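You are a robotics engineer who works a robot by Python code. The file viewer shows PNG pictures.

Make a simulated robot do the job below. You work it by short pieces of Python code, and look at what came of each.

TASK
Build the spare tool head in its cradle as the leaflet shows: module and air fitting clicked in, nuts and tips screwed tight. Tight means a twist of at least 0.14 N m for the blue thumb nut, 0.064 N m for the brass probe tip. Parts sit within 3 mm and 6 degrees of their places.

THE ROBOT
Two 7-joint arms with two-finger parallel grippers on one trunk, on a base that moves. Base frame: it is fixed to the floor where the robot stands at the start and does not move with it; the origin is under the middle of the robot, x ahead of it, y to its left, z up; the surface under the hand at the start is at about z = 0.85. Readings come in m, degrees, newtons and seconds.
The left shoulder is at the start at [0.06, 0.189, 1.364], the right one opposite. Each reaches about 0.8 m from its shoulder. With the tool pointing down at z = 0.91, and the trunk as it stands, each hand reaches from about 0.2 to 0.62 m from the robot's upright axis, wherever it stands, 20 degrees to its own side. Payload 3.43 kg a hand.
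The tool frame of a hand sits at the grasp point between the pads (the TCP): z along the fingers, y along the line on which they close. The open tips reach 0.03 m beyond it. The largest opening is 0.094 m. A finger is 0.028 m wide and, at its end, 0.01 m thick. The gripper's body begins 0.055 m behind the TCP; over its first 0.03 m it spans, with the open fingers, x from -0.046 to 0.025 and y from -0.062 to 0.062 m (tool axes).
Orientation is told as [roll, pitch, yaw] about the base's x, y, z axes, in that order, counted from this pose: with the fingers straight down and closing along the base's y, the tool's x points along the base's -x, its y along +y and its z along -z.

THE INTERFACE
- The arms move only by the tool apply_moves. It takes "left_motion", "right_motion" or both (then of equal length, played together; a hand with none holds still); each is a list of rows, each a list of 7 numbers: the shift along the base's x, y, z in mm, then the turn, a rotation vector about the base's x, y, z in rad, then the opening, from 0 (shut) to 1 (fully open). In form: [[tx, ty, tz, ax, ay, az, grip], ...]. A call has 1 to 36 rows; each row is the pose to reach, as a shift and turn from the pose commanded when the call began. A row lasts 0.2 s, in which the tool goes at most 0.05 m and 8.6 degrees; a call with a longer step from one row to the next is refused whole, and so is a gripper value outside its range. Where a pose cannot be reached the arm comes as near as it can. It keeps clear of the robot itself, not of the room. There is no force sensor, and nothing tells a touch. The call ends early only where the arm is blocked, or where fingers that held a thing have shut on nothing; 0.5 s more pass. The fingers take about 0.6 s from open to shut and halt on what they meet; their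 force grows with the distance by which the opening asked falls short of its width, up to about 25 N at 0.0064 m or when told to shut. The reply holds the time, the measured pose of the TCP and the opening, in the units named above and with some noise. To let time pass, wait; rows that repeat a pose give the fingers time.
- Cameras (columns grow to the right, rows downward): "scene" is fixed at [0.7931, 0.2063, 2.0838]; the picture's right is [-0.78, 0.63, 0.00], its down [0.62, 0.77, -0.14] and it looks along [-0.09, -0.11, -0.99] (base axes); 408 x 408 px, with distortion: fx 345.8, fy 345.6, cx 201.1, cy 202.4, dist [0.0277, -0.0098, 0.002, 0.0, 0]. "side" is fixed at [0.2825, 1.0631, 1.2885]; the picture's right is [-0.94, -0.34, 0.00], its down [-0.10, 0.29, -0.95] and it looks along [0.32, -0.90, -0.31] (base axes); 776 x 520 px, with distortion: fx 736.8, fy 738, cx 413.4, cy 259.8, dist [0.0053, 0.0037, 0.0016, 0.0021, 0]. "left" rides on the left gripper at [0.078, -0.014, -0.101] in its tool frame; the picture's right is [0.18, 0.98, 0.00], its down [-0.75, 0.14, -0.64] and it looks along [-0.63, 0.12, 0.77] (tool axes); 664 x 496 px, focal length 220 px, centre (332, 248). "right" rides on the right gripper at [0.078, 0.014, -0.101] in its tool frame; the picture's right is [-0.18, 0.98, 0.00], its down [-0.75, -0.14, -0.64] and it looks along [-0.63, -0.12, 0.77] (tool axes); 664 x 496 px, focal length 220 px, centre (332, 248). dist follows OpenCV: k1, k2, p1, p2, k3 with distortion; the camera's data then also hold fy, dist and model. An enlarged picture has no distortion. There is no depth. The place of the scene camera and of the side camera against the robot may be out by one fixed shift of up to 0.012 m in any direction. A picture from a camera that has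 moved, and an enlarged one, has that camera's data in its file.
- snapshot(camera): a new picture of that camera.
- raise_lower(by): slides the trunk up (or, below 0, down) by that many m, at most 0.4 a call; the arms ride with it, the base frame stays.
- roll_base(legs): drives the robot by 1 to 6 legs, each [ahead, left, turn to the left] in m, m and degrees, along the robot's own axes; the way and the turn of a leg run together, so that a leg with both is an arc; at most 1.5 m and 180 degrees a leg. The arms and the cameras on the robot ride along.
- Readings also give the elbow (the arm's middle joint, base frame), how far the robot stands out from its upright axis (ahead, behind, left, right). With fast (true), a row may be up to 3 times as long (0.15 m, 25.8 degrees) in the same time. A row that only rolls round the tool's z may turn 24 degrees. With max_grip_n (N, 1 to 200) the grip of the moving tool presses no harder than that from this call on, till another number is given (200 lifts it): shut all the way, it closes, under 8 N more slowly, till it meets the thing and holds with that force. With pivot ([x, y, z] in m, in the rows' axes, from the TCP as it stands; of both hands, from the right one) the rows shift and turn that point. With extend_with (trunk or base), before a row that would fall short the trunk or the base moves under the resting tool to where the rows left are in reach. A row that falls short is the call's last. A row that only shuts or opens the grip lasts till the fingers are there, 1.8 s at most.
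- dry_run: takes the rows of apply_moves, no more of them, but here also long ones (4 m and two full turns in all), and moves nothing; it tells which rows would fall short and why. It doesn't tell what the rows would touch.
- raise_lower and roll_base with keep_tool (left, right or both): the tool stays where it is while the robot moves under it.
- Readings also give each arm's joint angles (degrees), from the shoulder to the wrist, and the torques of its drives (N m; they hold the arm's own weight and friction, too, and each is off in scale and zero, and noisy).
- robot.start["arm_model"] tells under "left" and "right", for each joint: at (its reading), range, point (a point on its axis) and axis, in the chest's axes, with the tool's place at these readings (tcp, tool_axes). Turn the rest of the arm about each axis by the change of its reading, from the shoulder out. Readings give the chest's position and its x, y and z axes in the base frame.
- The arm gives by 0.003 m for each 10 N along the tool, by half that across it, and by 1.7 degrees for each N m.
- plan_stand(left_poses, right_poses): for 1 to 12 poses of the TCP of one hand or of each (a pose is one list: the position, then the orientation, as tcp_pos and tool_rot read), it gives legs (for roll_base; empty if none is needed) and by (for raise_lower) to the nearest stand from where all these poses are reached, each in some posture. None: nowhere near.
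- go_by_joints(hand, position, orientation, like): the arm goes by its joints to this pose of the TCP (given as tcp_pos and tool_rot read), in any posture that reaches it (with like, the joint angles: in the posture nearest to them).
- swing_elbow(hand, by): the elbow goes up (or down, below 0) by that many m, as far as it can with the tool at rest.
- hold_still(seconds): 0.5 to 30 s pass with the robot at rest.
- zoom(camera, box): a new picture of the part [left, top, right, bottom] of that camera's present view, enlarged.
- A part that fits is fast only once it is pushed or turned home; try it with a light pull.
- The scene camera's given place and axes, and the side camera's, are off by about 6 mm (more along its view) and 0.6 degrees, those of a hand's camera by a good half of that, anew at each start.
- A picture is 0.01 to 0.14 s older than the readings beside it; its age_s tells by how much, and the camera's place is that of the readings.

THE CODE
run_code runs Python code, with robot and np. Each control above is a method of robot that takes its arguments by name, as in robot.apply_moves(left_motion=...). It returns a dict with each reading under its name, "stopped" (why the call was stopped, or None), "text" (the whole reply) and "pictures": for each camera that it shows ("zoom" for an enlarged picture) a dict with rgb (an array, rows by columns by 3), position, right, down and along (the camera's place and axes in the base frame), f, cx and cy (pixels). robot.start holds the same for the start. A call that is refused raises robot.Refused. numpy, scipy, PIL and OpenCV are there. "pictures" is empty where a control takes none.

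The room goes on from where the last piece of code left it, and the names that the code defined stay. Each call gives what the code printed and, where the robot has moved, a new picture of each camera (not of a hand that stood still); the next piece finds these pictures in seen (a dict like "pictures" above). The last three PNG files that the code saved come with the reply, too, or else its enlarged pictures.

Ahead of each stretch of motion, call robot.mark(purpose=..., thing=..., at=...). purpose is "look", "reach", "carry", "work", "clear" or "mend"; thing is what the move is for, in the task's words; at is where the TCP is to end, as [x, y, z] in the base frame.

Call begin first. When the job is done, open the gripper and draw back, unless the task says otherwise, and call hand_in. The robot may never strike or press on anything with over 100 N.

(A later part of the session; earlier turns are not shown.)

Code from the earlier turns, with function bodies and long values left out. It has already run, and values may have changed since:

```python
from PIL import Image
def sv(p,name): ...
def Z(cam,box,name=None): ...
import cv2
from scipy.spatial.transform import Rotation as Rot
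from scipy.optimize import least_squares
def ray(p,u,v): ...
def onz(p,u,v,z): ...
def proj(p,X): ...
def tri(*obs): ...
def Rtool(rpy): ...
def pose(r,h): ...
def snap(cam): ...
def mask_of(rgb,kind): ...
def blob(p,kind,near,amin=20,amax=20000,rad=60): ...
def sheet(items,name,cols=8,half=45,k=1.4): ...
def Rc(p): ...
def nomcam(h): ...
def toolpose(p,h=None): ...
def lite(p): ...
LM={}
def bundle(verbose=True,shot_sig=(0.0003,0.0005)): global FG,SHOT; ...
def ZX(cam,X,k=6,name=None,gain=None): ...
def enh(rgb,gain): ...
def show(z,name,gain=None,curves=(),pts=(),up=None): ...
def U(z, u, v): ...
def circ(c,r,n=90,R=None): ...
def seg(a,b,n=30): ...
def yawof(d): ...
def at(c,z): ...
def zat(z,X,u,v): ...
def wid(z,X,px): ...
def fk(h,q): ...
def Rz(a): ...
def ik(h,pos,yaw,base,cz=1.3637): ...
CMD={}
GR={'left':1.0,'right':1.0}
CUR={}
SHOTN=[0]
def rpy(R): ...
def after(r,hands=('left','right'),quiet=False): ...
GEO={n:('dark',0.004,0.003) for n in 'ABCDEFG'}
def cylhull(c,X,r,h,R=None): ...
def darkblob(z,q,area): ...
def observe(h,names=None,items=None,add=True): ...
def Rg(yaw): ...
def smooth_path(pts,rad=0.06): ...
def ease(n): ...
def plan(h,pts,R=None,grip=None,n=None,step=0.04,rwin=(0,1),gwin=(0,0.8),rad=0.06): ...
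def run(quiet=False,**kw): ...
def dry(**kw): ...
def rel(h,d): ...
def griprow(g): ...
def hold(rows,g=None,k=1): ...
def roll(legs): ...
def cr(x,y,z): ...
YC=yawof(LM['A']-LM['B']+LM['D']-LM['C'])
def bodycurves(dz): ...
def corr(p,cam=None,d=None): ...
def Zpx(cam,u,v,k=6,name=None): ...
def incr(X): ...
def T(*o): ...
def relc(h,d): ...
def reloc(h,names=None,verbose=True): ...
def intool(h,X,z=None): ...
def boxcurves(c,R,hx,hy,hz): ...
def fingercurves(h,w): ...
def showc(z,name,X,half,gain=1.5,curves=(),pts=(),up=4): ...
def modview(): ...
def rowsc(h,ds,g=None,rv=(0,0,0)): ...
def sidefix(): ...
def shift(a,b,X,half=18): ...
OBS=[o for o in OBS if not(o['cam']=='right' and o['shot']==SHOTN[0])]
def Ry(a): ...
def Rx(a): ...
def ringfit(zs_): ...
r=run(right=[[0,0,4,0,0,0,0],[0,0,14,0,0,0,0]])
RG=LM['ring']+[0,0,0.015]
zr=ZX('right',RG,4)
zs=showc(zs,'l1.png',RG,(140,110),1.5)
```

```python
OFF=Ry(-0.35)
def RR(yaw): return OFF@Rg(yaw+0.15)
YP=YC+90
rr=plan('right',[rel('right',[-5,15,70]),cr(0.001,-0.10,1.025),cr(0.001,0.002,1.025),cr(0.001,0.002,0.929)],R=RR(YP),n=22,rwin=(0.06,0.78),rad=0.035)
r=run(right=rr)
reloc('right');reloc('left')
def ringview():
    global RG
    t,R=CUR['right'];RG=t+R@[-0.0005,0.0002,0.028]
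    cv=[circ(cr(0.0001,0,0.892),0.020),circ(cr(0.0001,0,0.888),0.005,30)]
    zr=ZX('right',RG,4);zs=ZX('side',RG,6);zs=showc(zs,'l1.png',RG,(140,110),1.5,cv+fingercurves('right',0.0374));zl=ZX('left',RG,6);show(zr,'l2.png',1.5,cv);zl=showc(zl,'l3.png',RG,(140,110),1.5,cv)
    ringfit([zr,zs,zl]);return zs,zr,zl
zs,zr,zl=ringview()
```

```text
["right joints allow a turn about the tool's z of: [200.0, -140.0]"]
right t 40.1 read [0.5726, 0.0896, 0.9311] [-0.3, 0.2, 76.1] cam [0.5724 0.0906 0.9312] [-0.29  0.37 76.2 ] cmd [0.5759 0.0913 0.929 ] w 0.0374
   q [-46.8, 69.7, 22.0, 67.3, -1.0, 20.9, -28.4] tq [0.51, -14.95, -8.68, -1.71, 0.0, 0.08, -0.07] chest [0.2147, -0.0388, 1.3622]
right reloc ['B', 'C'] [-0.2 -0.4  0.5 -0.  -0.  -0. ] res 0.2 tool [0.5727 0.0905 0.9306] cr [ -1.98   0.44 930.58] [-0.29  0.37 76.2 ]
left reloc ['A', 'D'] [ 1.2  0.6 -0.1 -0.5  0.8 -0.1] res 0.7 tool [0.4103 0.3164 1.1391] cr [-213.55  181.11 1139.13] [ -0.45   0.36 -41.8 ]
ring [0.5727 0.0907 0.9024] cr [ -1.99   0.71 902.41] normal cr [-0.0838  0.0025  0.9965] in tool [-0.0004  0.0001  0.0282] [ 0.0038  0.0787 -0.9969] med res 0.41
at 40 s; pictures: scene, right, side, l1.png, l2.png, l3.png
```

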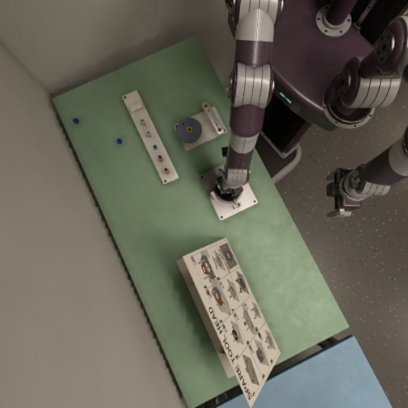

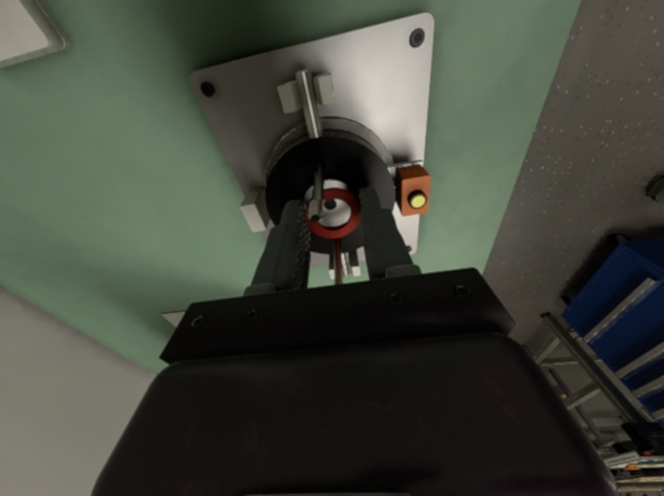

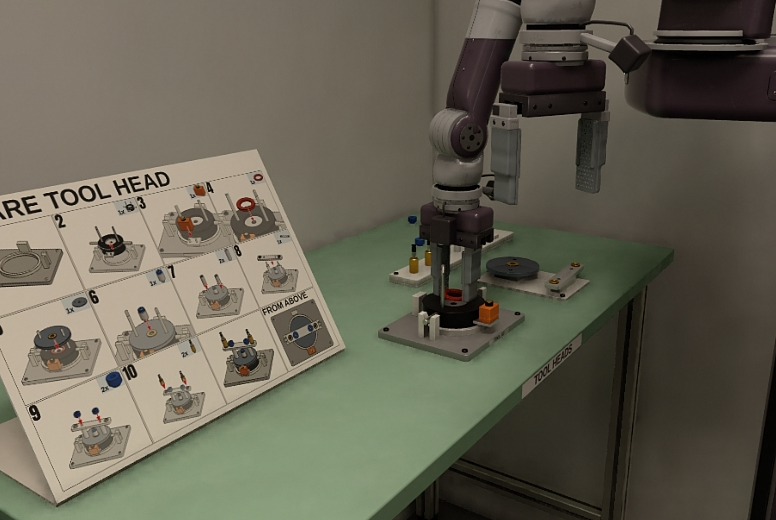

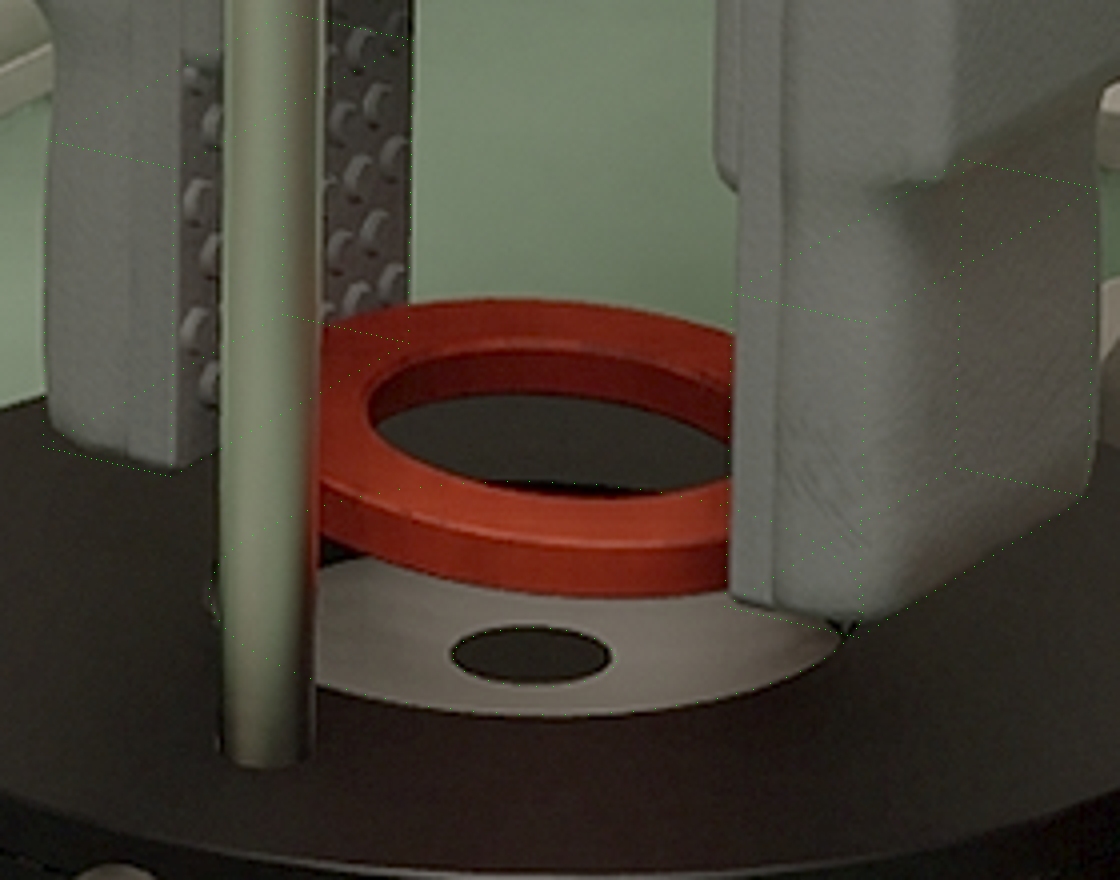

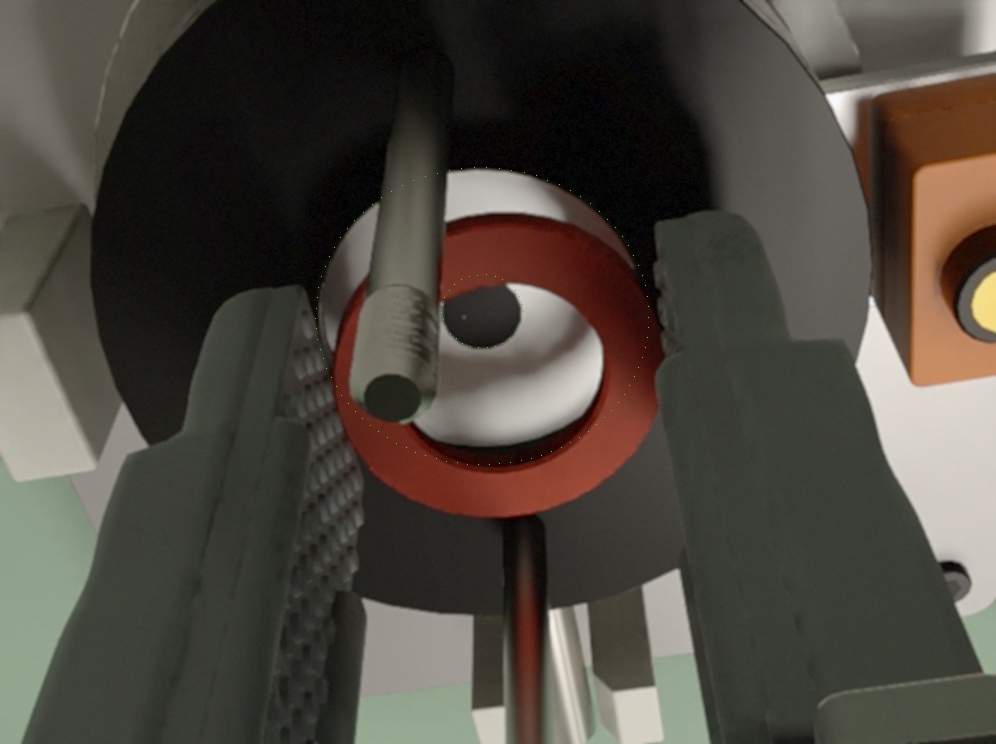

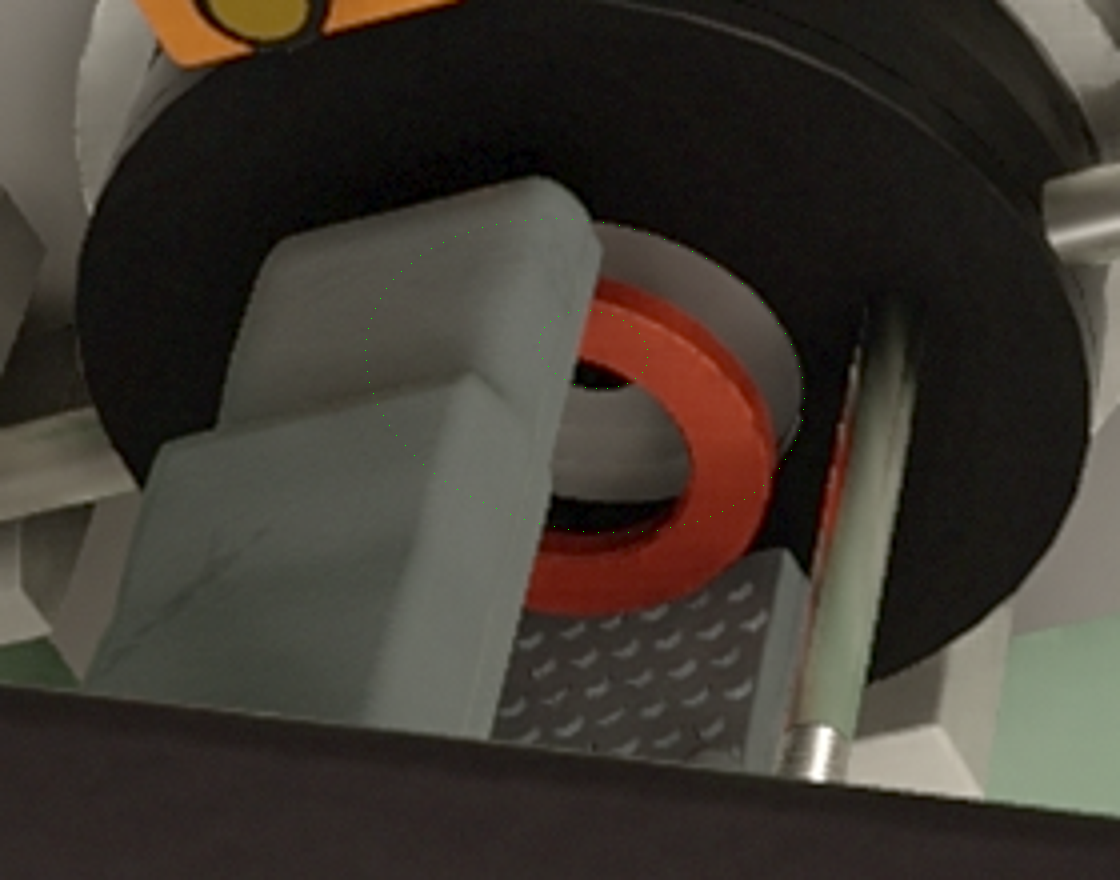

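```python
r=run(right=rowsc('right',[(1.2,-0.5,-2.5),(1.8,-0.7,-6),(1.8,-0.7,-8.2)]))
reloc('right');reloc('left');zs,zr,zl=ringview()
```

```text
["right joints allow a turn about the tool's z of: [200.0, -140.0]"]
right t 41.0 read [0.5754, 0.0882, 0.9227] [-0.2, 0.2, 76.1] cam [0.5743 0.0882 0.9221] [-0.28  0.41 76.13] cmd [0.5775 0.0902 0.9208] w 0.0374
   q [-46.5, 71.5, 21.7, 65.8, -1.0, 21.1, -28.7] tq [0.2, -15.14, -8.4, -1.58, 0.02, -0.04, -0.04] chest [0.2147, -0.0389, 1.3622]
right reloc ['B', 'C'] [-0.1  1.1  0.6 -0.3  0.3 -0.4] res 0.5 tool [0.5749 0.0894 0.9224] cr [  0.45  -0.11 922.36] [-0.29  0.4  76.16]
left reloc ['A', 'D'] [ 1.1  0.6 -0.1 -0.5  0.8 -0.1] res 0.8 tool [0.4103 0.3163 1.1392] cr [-213.58  181.06 1139.19] [ -0.44   0.35 -41.81]
ring [0.5748 0.0889 0.8943] cr [  0.45  -0.64 894.35] normal cr [-0.1035 -0.0556  0.9931] in tool [0.0003 0.0001 0.028 ] [ 0.0626  0.0984 -0.9932] med res 0.95
at 41 s; pictures: scene, right, side, l1.png, l2.png, l3.png
```

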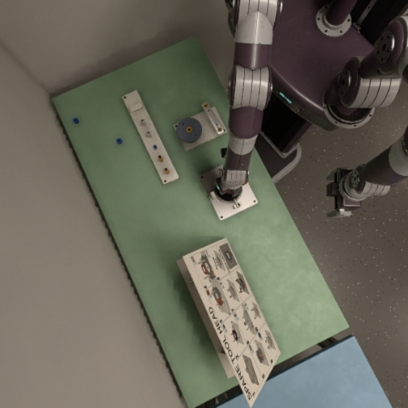

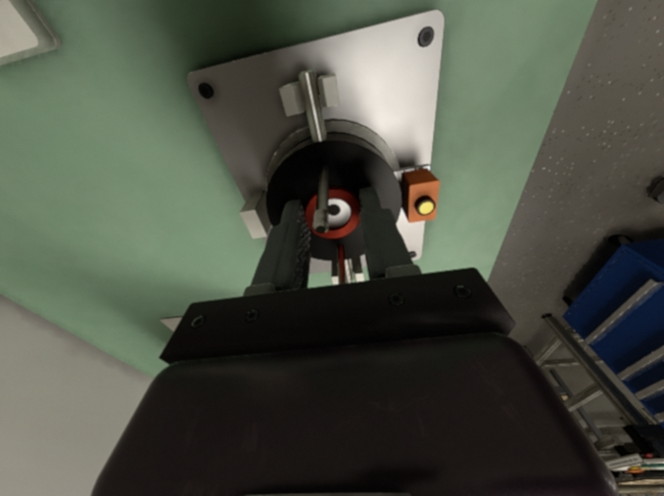

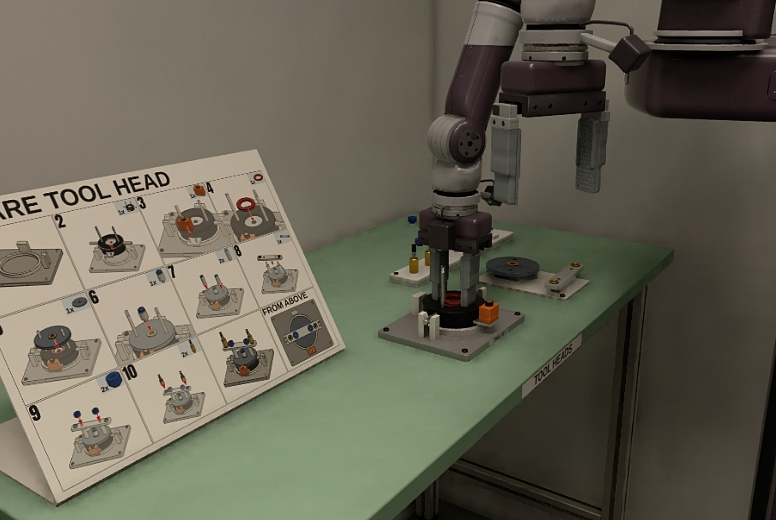

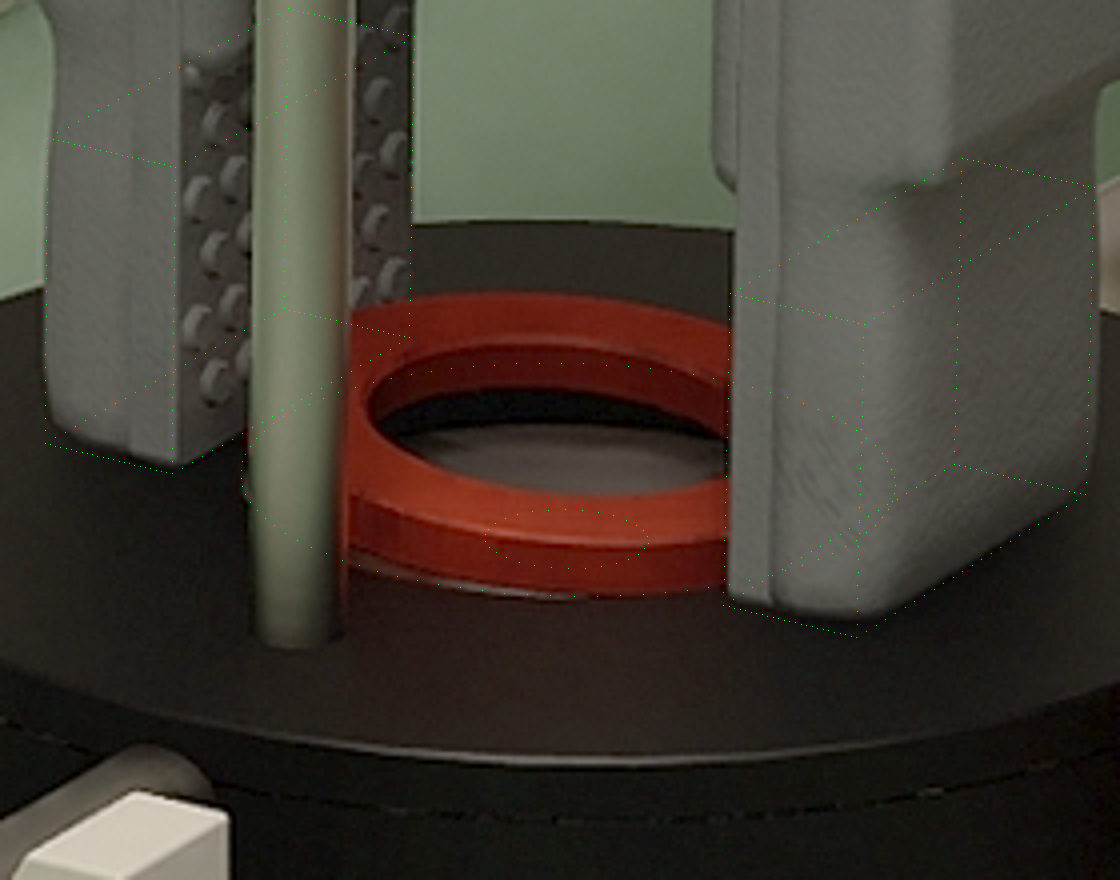

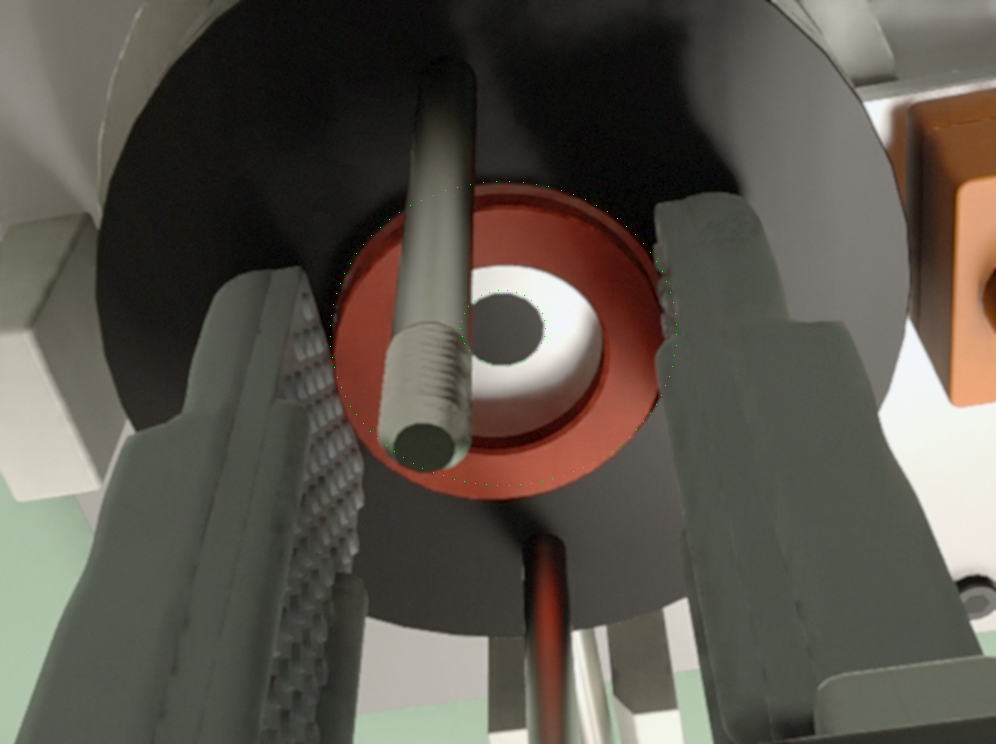

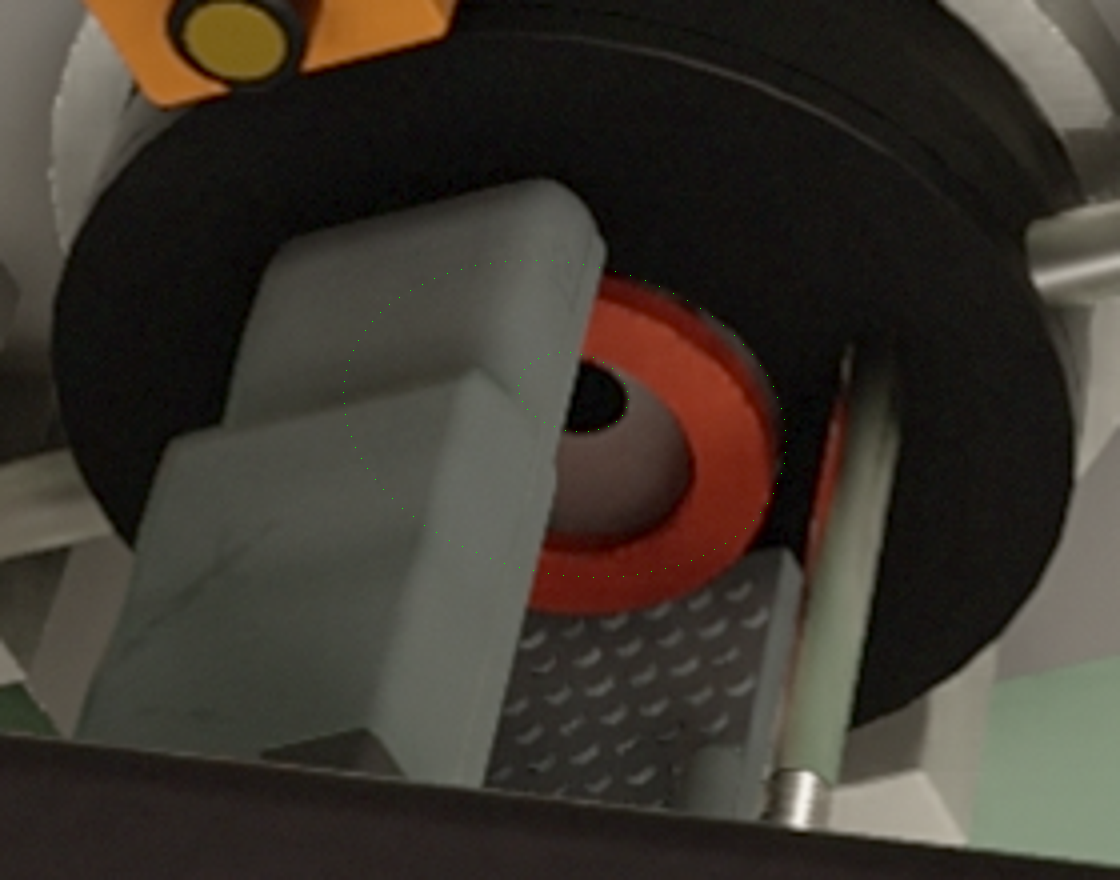

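```python
robot.mark(purpose='clear',thing='red seal ring',at=list(cr(0,0,1.02)))
r=run(right=griprow(0.47))
reloc('right');reloc('left');zs,zr,zl=ringview()
```

```text
["right joints allow a turn about the tool's z of: [200.0, -140.0]"]
right t 41.5 read [0.5756, 0.0885, 0.9227] [-0.2, 0.4, 76.1] cam [0.5745 0.0886 0.9221] [-0.26  0.46 76.12] cmd [0.5775 0.0902 0.9208] w 0.0442
   q [-46.5, 71.6, 21.6, 65.7, -1.0, 21.2, -28.7] tq [0.43, -15.03, -8.58, -1.7, -0.01, -0.02, -0.04] chest [0.2147, -0.0388, 1.3622]
right reloc ['B', 'C'] [-0.1  1.1  0.7 -0.3  0.4 -0.5] res 0.6 tool [0.5751 0.0897 0.9223] cr [  0.53   0.27 922.33] [-0.27  0.44 76.16]
left reloc ['A', 'D'] [ 1.1  0.7 -0.1 -0.5  0.8 -0.1] res 0.8 tool [0.4103 0.3164 1.1391] cr [-213.57  181.14 1139.08] [ -0.45   0.35 -41.8 ]
ring [0.5757 0.0905 0.8896] cr [  0.96   1.23 889.59] normal cr [0.0225 0.0583 0.998 ] in tool [-0.0012 -0.0003  0.0327] [-0.0505 -0.0271 -0.9984] med res 0.47
at 42 s; pictures: scene, right, side, l1.png, l2.png, l3.png
```

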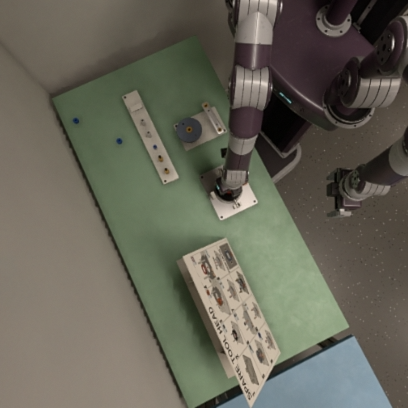

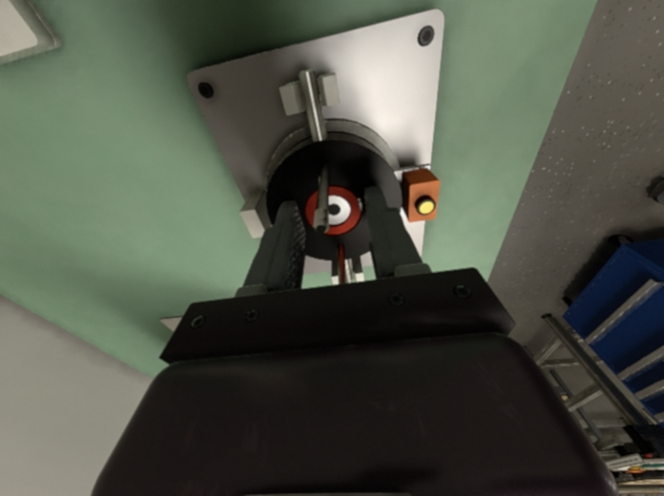

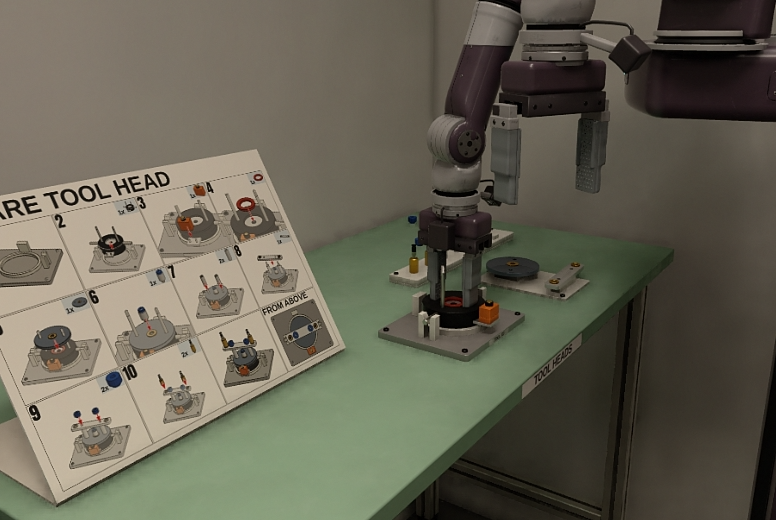

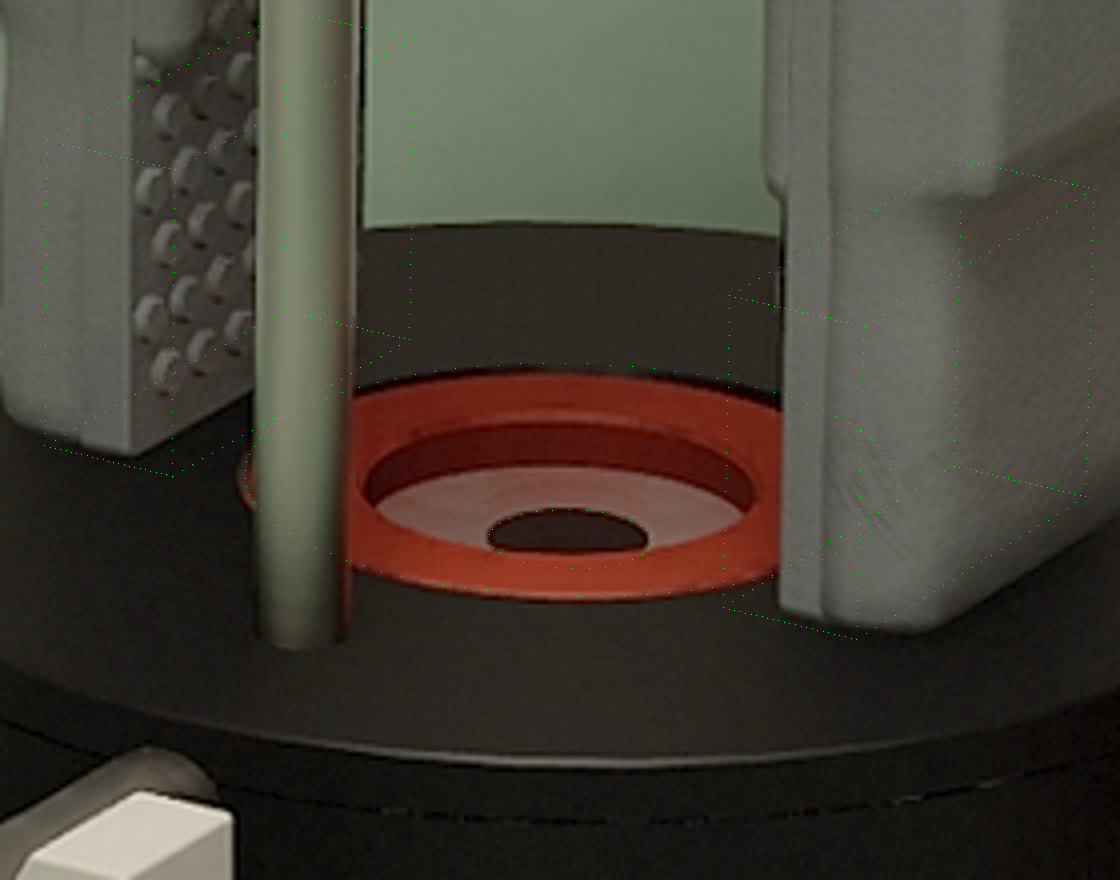

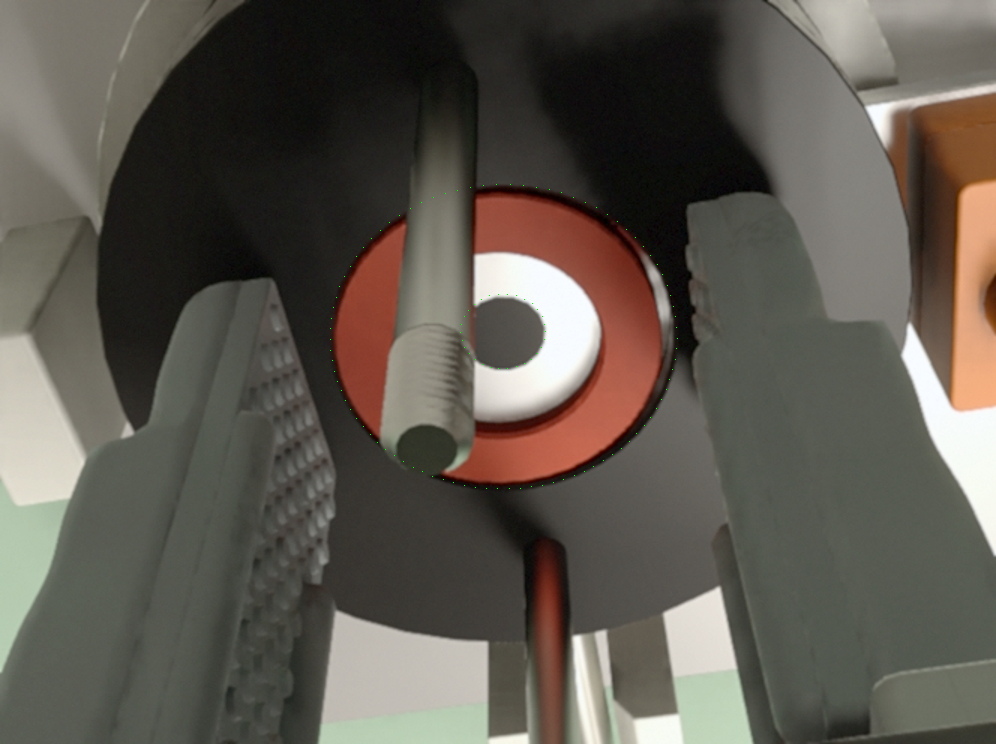

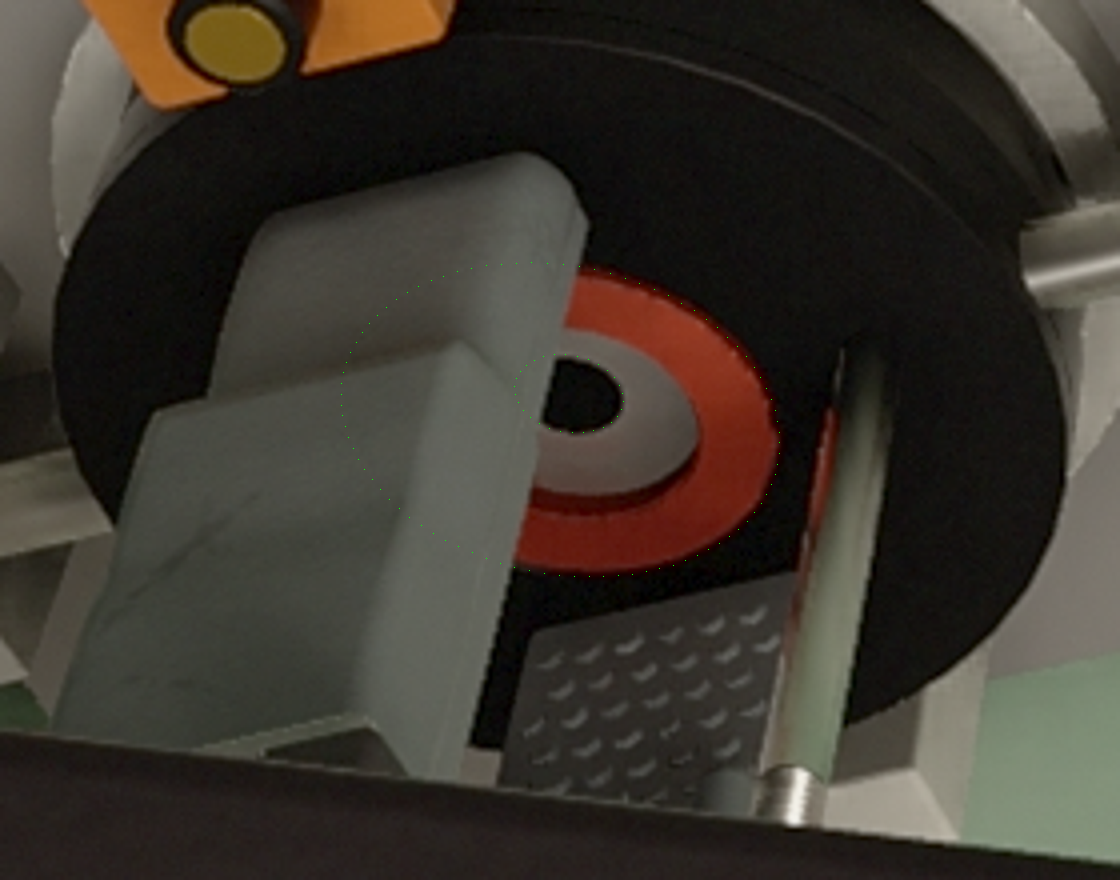

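```python
YV=5.8;COV=LM['cov'].copy()
def cv_(x,y,z): return at(COV+Rz(YV)@np.array([x,y,0.]),z)
robot.mark(purpose='reach',thing='grey cover',at=list(cv_(-0.008,0,0.896)))
rr=plan('right',[rel('right',[0,0,102]),cv_(-0.015,0.08,1.02),cv_(-0.027,0.001,0.97),cv_(-0.027,0.001,0.906)],R=RR(YV),grip=1.0,n=20,rwin=(0.16,0.85),gwin=(0.2,0.7),rad=0.035)
r=run(right=rr)
reloc('right')
def covview(c,yaw,k=2.2):
    cv=[circ(at(c,c[2]+s*0.0035),0.04655,200) for s in(1,-1)]+[circ(c+Rz(yaw)@[0,s*0.031,0.0035],0.0034,24) for s in(1,-1)]
    zr=ZX('right',c,k);show(zr,'l2.png',1.5,cv);zs=ZX('side',c,6);show(zs,'l1.png',1.5,cv+fingercurves('right',r['right_grip_width']))
    print('cover in tool',intool('right',c)*1000);return zs,zr
CVC=at(COV,0.8699);zs,zr=covview(CVC,YV)
```

```text
["right joints allow a turn about the tool's z of: [320.0, -340.0]"]
right t 45.9 read [0.516, -0.1732, 0.9076] [-0.1, 0.2, 5.5] cam [ 0.5159 -0.1719  0.9063] [-0.05  0.27  5.58] cmd [ 0.5166 -0.1694  0.906 ] w 0.0931
   q [-13.1, 55.1, 47.8, 90.6, -0.1, -13.4, 7.6] tq [0.5, -11.04, -4.75, 1.21, -0.01, -0.06, -0.04] chest [0.2148, -0.0401, 1.3613]
right reloc ['B', 'E', 'cov', 'b1', 'b2'] [ 0.3 -0.7 -0.6  0.4  0.2 -0.1] res 1.4 tool [ 0.515  -0.1715  0.9063] cr [   4.45 -267.75  906.35] [-0.04  0.29  5.59]
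cover in tool [-29.019    1.0673  36.3017]
at 46 s; pictures: scene, right, side, l2.png, l1.png
```

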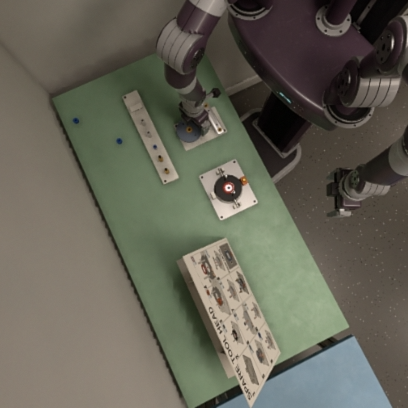

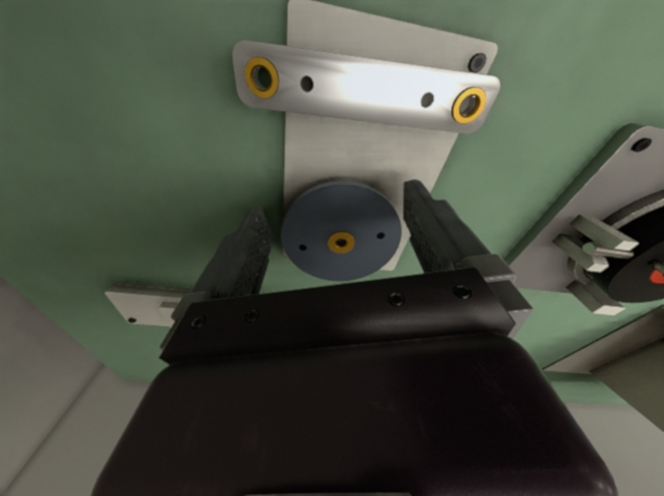

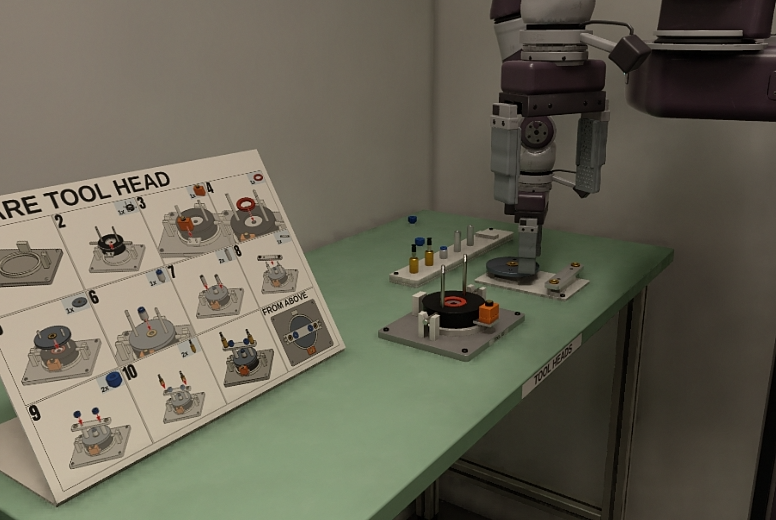

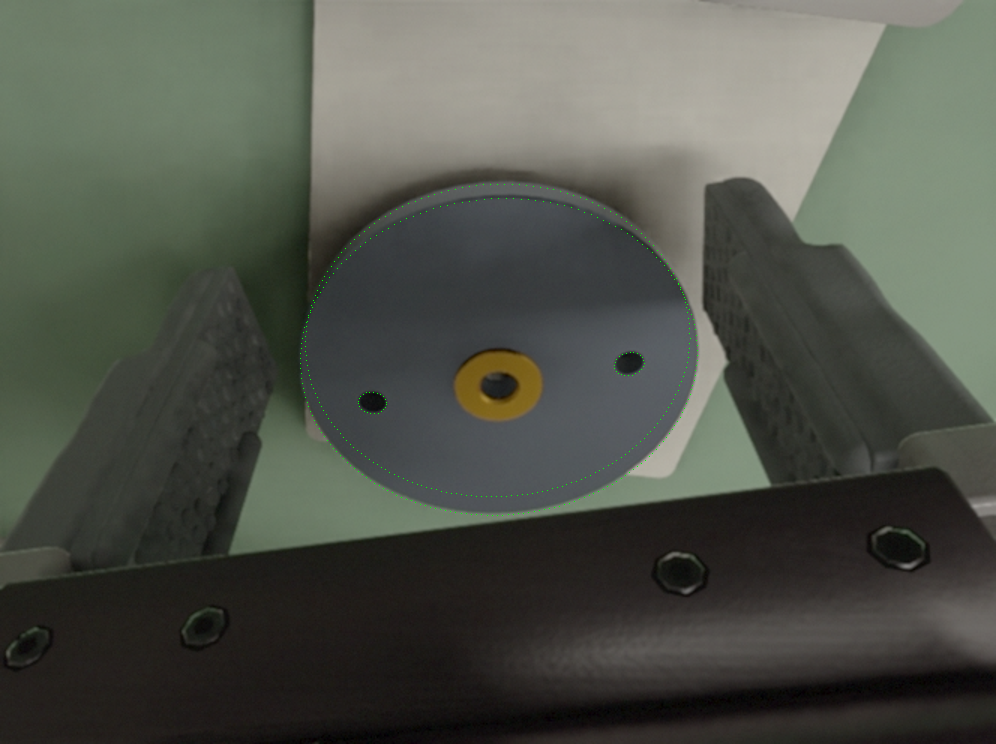

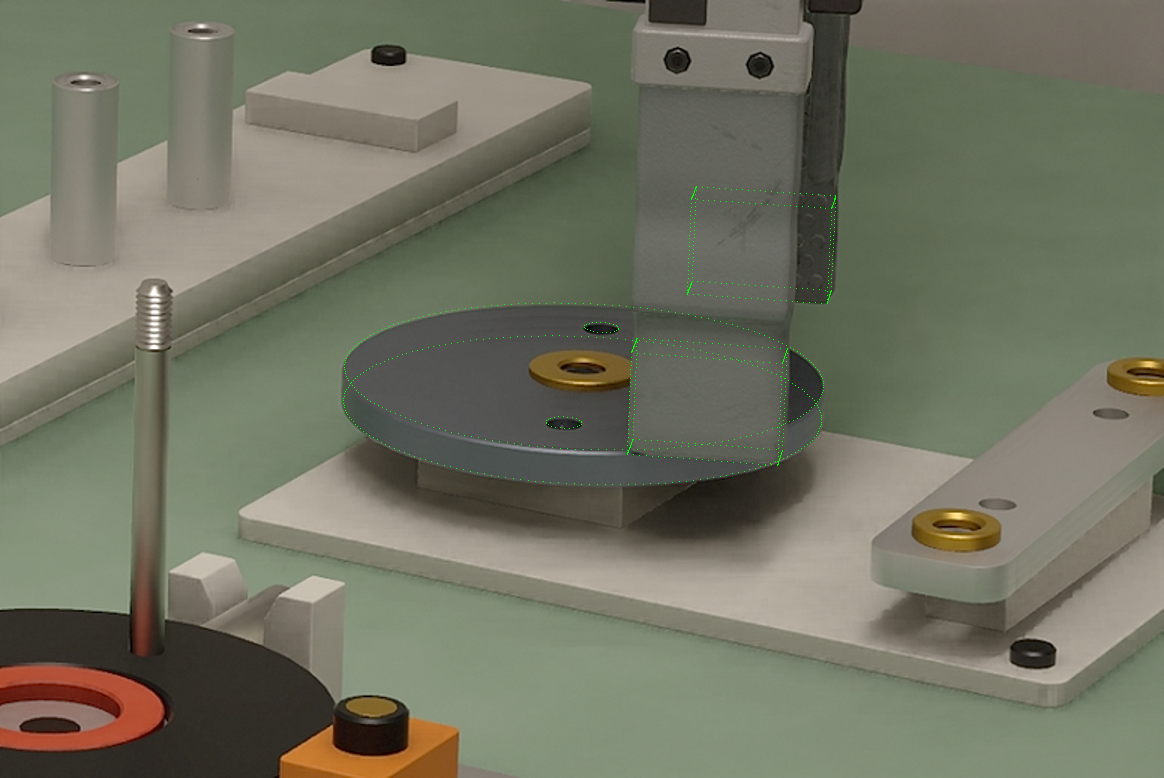

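```python
def rowsy(h,yaw,ds,g=None,rv=(0,0,0)):
    return [[*map(float,Rz(yaw)@np.array(d,float)),*map(float,rv),float(GR[h] if g is None else g)] for d in ds]
r=run(right=rowsy('right',YV,[(0.5,0.9,-3),(2,1.0,-9),(5,1.0,-10.6),(6.5,1.0,-10.6)],rv=(0,-0.003,0.003)))
reloc('right');zs,zr=covview(CVC,YV,3)
a=Zpx('right',240,235,6);b=Zpx('right',425,210,6)
print([np.abs(np.asarray(p['rgb']).shape) for p in(a,)])
im=Image.new('RGB',(1328,496));im.paste(Image.fromarray(enh(a['rgb'],1.4)),(0,0));im.paste(Image.fromarray(enh(b['rgb'],1.4)),(664,0));im.save('l3.png')
```

```text
["right joints allow a turn about the tool's z of: [160.0, -180.0]"]
right t 47.2 read [0.5209, -0.1722, 0.8978] [-0.1, -0.2, 6.0] cam [ 0.5228 -0.1695  0.8965] [-0.09 -0.07  6.02] cmd [ 0.523  -0.1677  0.8954] w 0.0931
   q [-13.2, 57.3, 47.1, 88.2, 0.4, -12.9, 6.8] tq [0.18, -10.39, -5.14, 0.83, 0.01, 0.07, -0.01] chest [0.2146, -0.0401, 1.3613]
right reloc ['E', 'cov', 'b1', 'b2'] [-0.5 -0.6 -1.  -0.  -0.4  0.5] res 1.6 tool [ 0.5217 -0.1699  0.8969] cr [  10.63 -264.61  896.93] [-0.09 -0.07  5.99]
cover in tool [-21.9302   0.0274  27.054 ]
[array([496, 664,   3])]
at 47 s; pictures: scene, right, side, l2.png, l1.png, l3.png
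```

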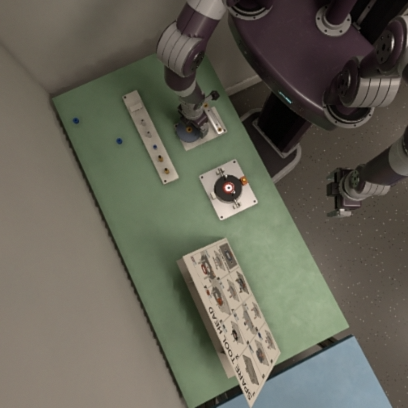

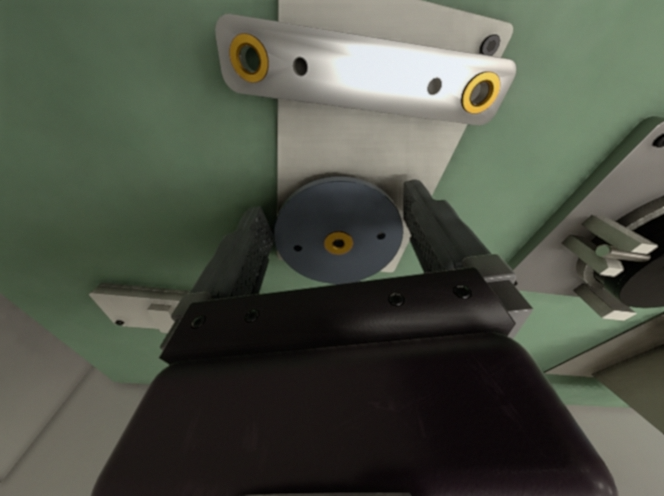

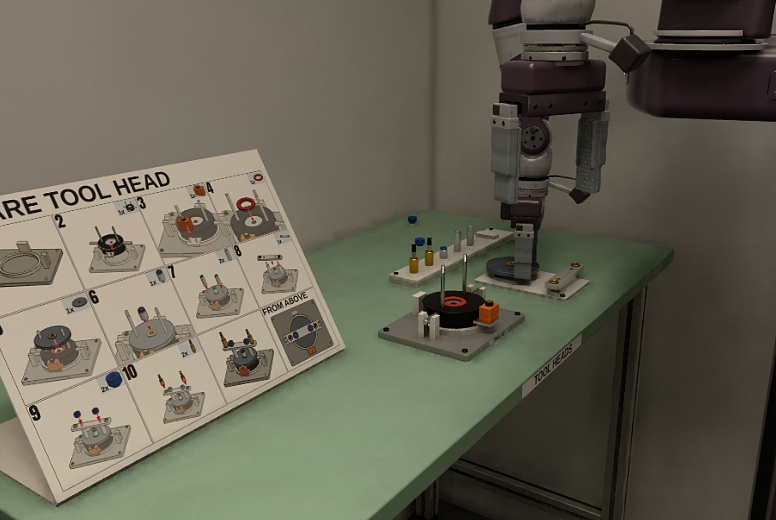

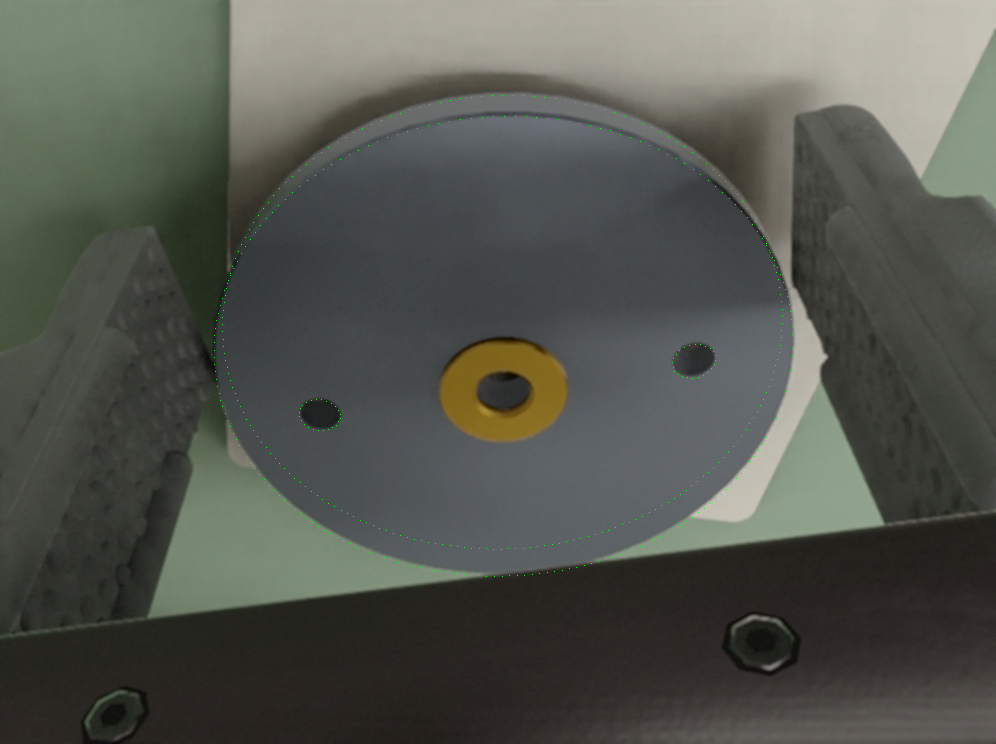

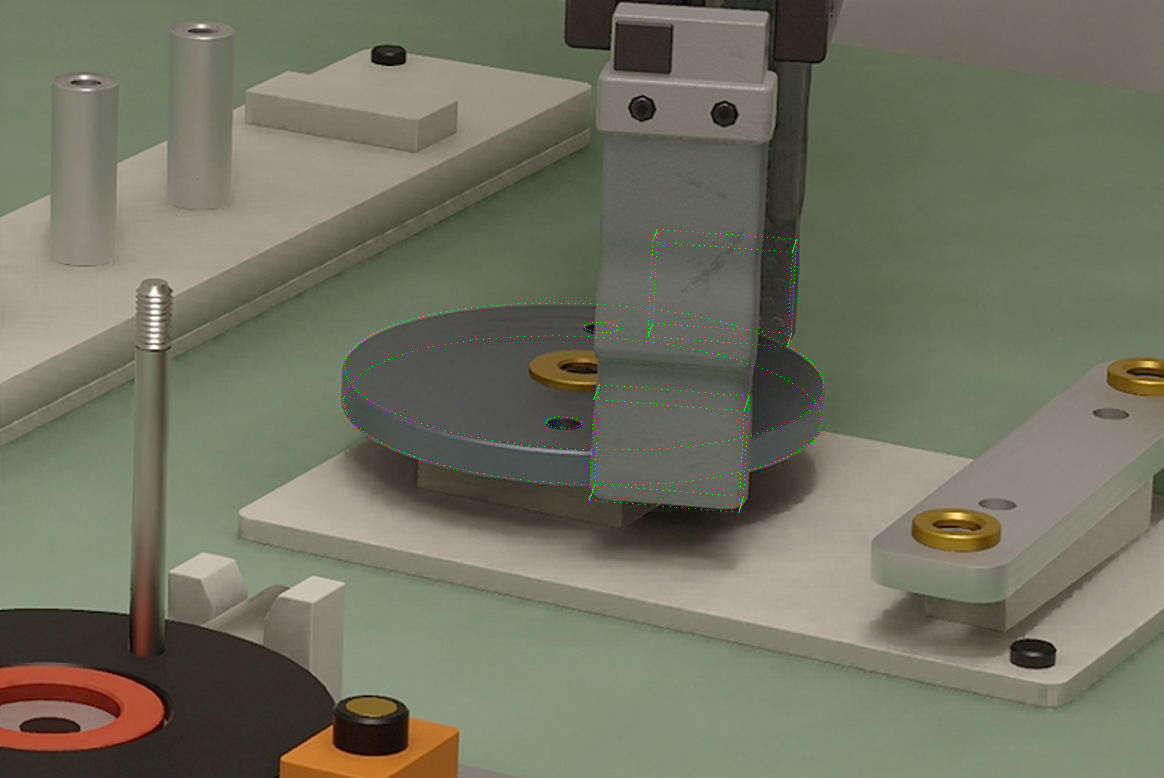

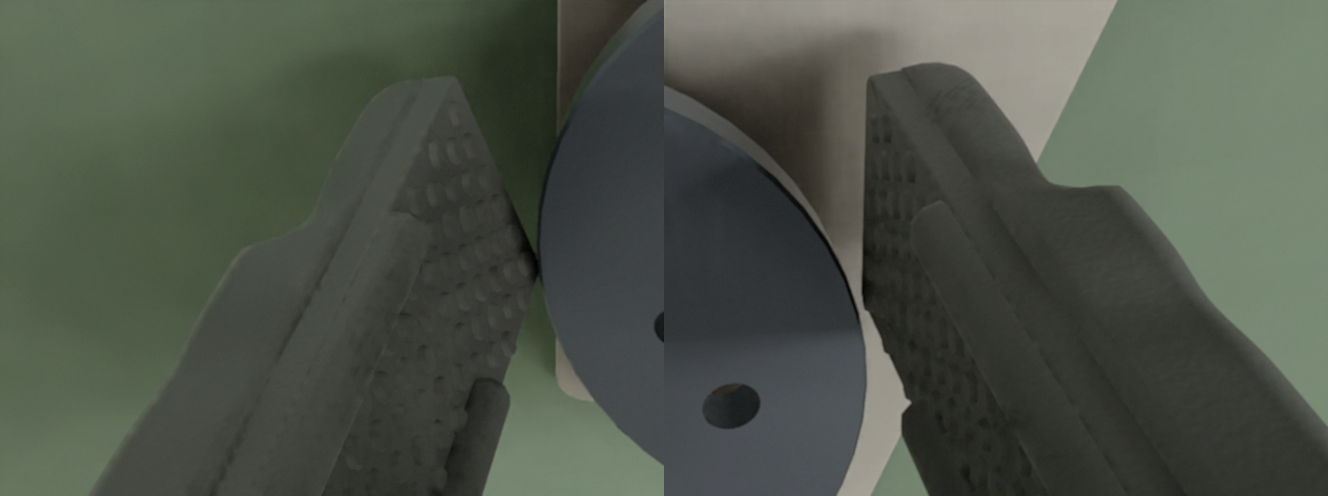

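```python
r=run(right=rowsy('right',YV,[(0,0,-0.6)],g=0.955)+rowsy('right',YV,[(0,0,-1.2)],g=1.0)+rowsy('right',YV,[(2.5,0,-1.2)],g=1.0))
reloc('right');zs,zr=covview(CVC,YV,3)
def fingerzoom():
    a=Zpx('right',240,235,6);b=Zpx('right',425,210,6)
    im=Image.new('RGB',(1328,496));im.paste(Image.fromarray(enh(a['rgb'],1.6)),(0,0));im.paste(Image.fromarray(enh(b['rgb'],1.6)),(664,0));im.save('l3.png')
fingerzoom()
```

```text
["right joints allow a turn about the tool's z of: [160.0, -180.0]"]
right t 48.4 read [0.5243, -0.1702, 0.8961] [-0.1, -0.1, 6.0] cam [ 0.5235 -0.1703  0.8956] [-0.1  -0.11  5.96] cmd [ 0.5255 -0.1675  0.8942] w 0.0941
   q [-13.2, 57.8, 46.8, 87.6, 0.6, -12.4, 6.7] tq [0.41, -10.99, -5.12, 0.86, -0.01, -0.01, -0.03] chest [0.2148, -0.0401, 1.3613]
right reloc ['E', 'cov', 'b1', 'b2'] [ 0.7  0.2  0.5 -0.2 -0.3  0.9] res 1.9 tool [ 0.524  -0.1697  0.8954] cr [  12.83 -263.84  895.39] [-0.08 -0.13  5.91]
cover in tool [-19.578    0.0627  25.5329]
at 48 s; pictures: scene, side, l2.png, l1.png, l3.png
```

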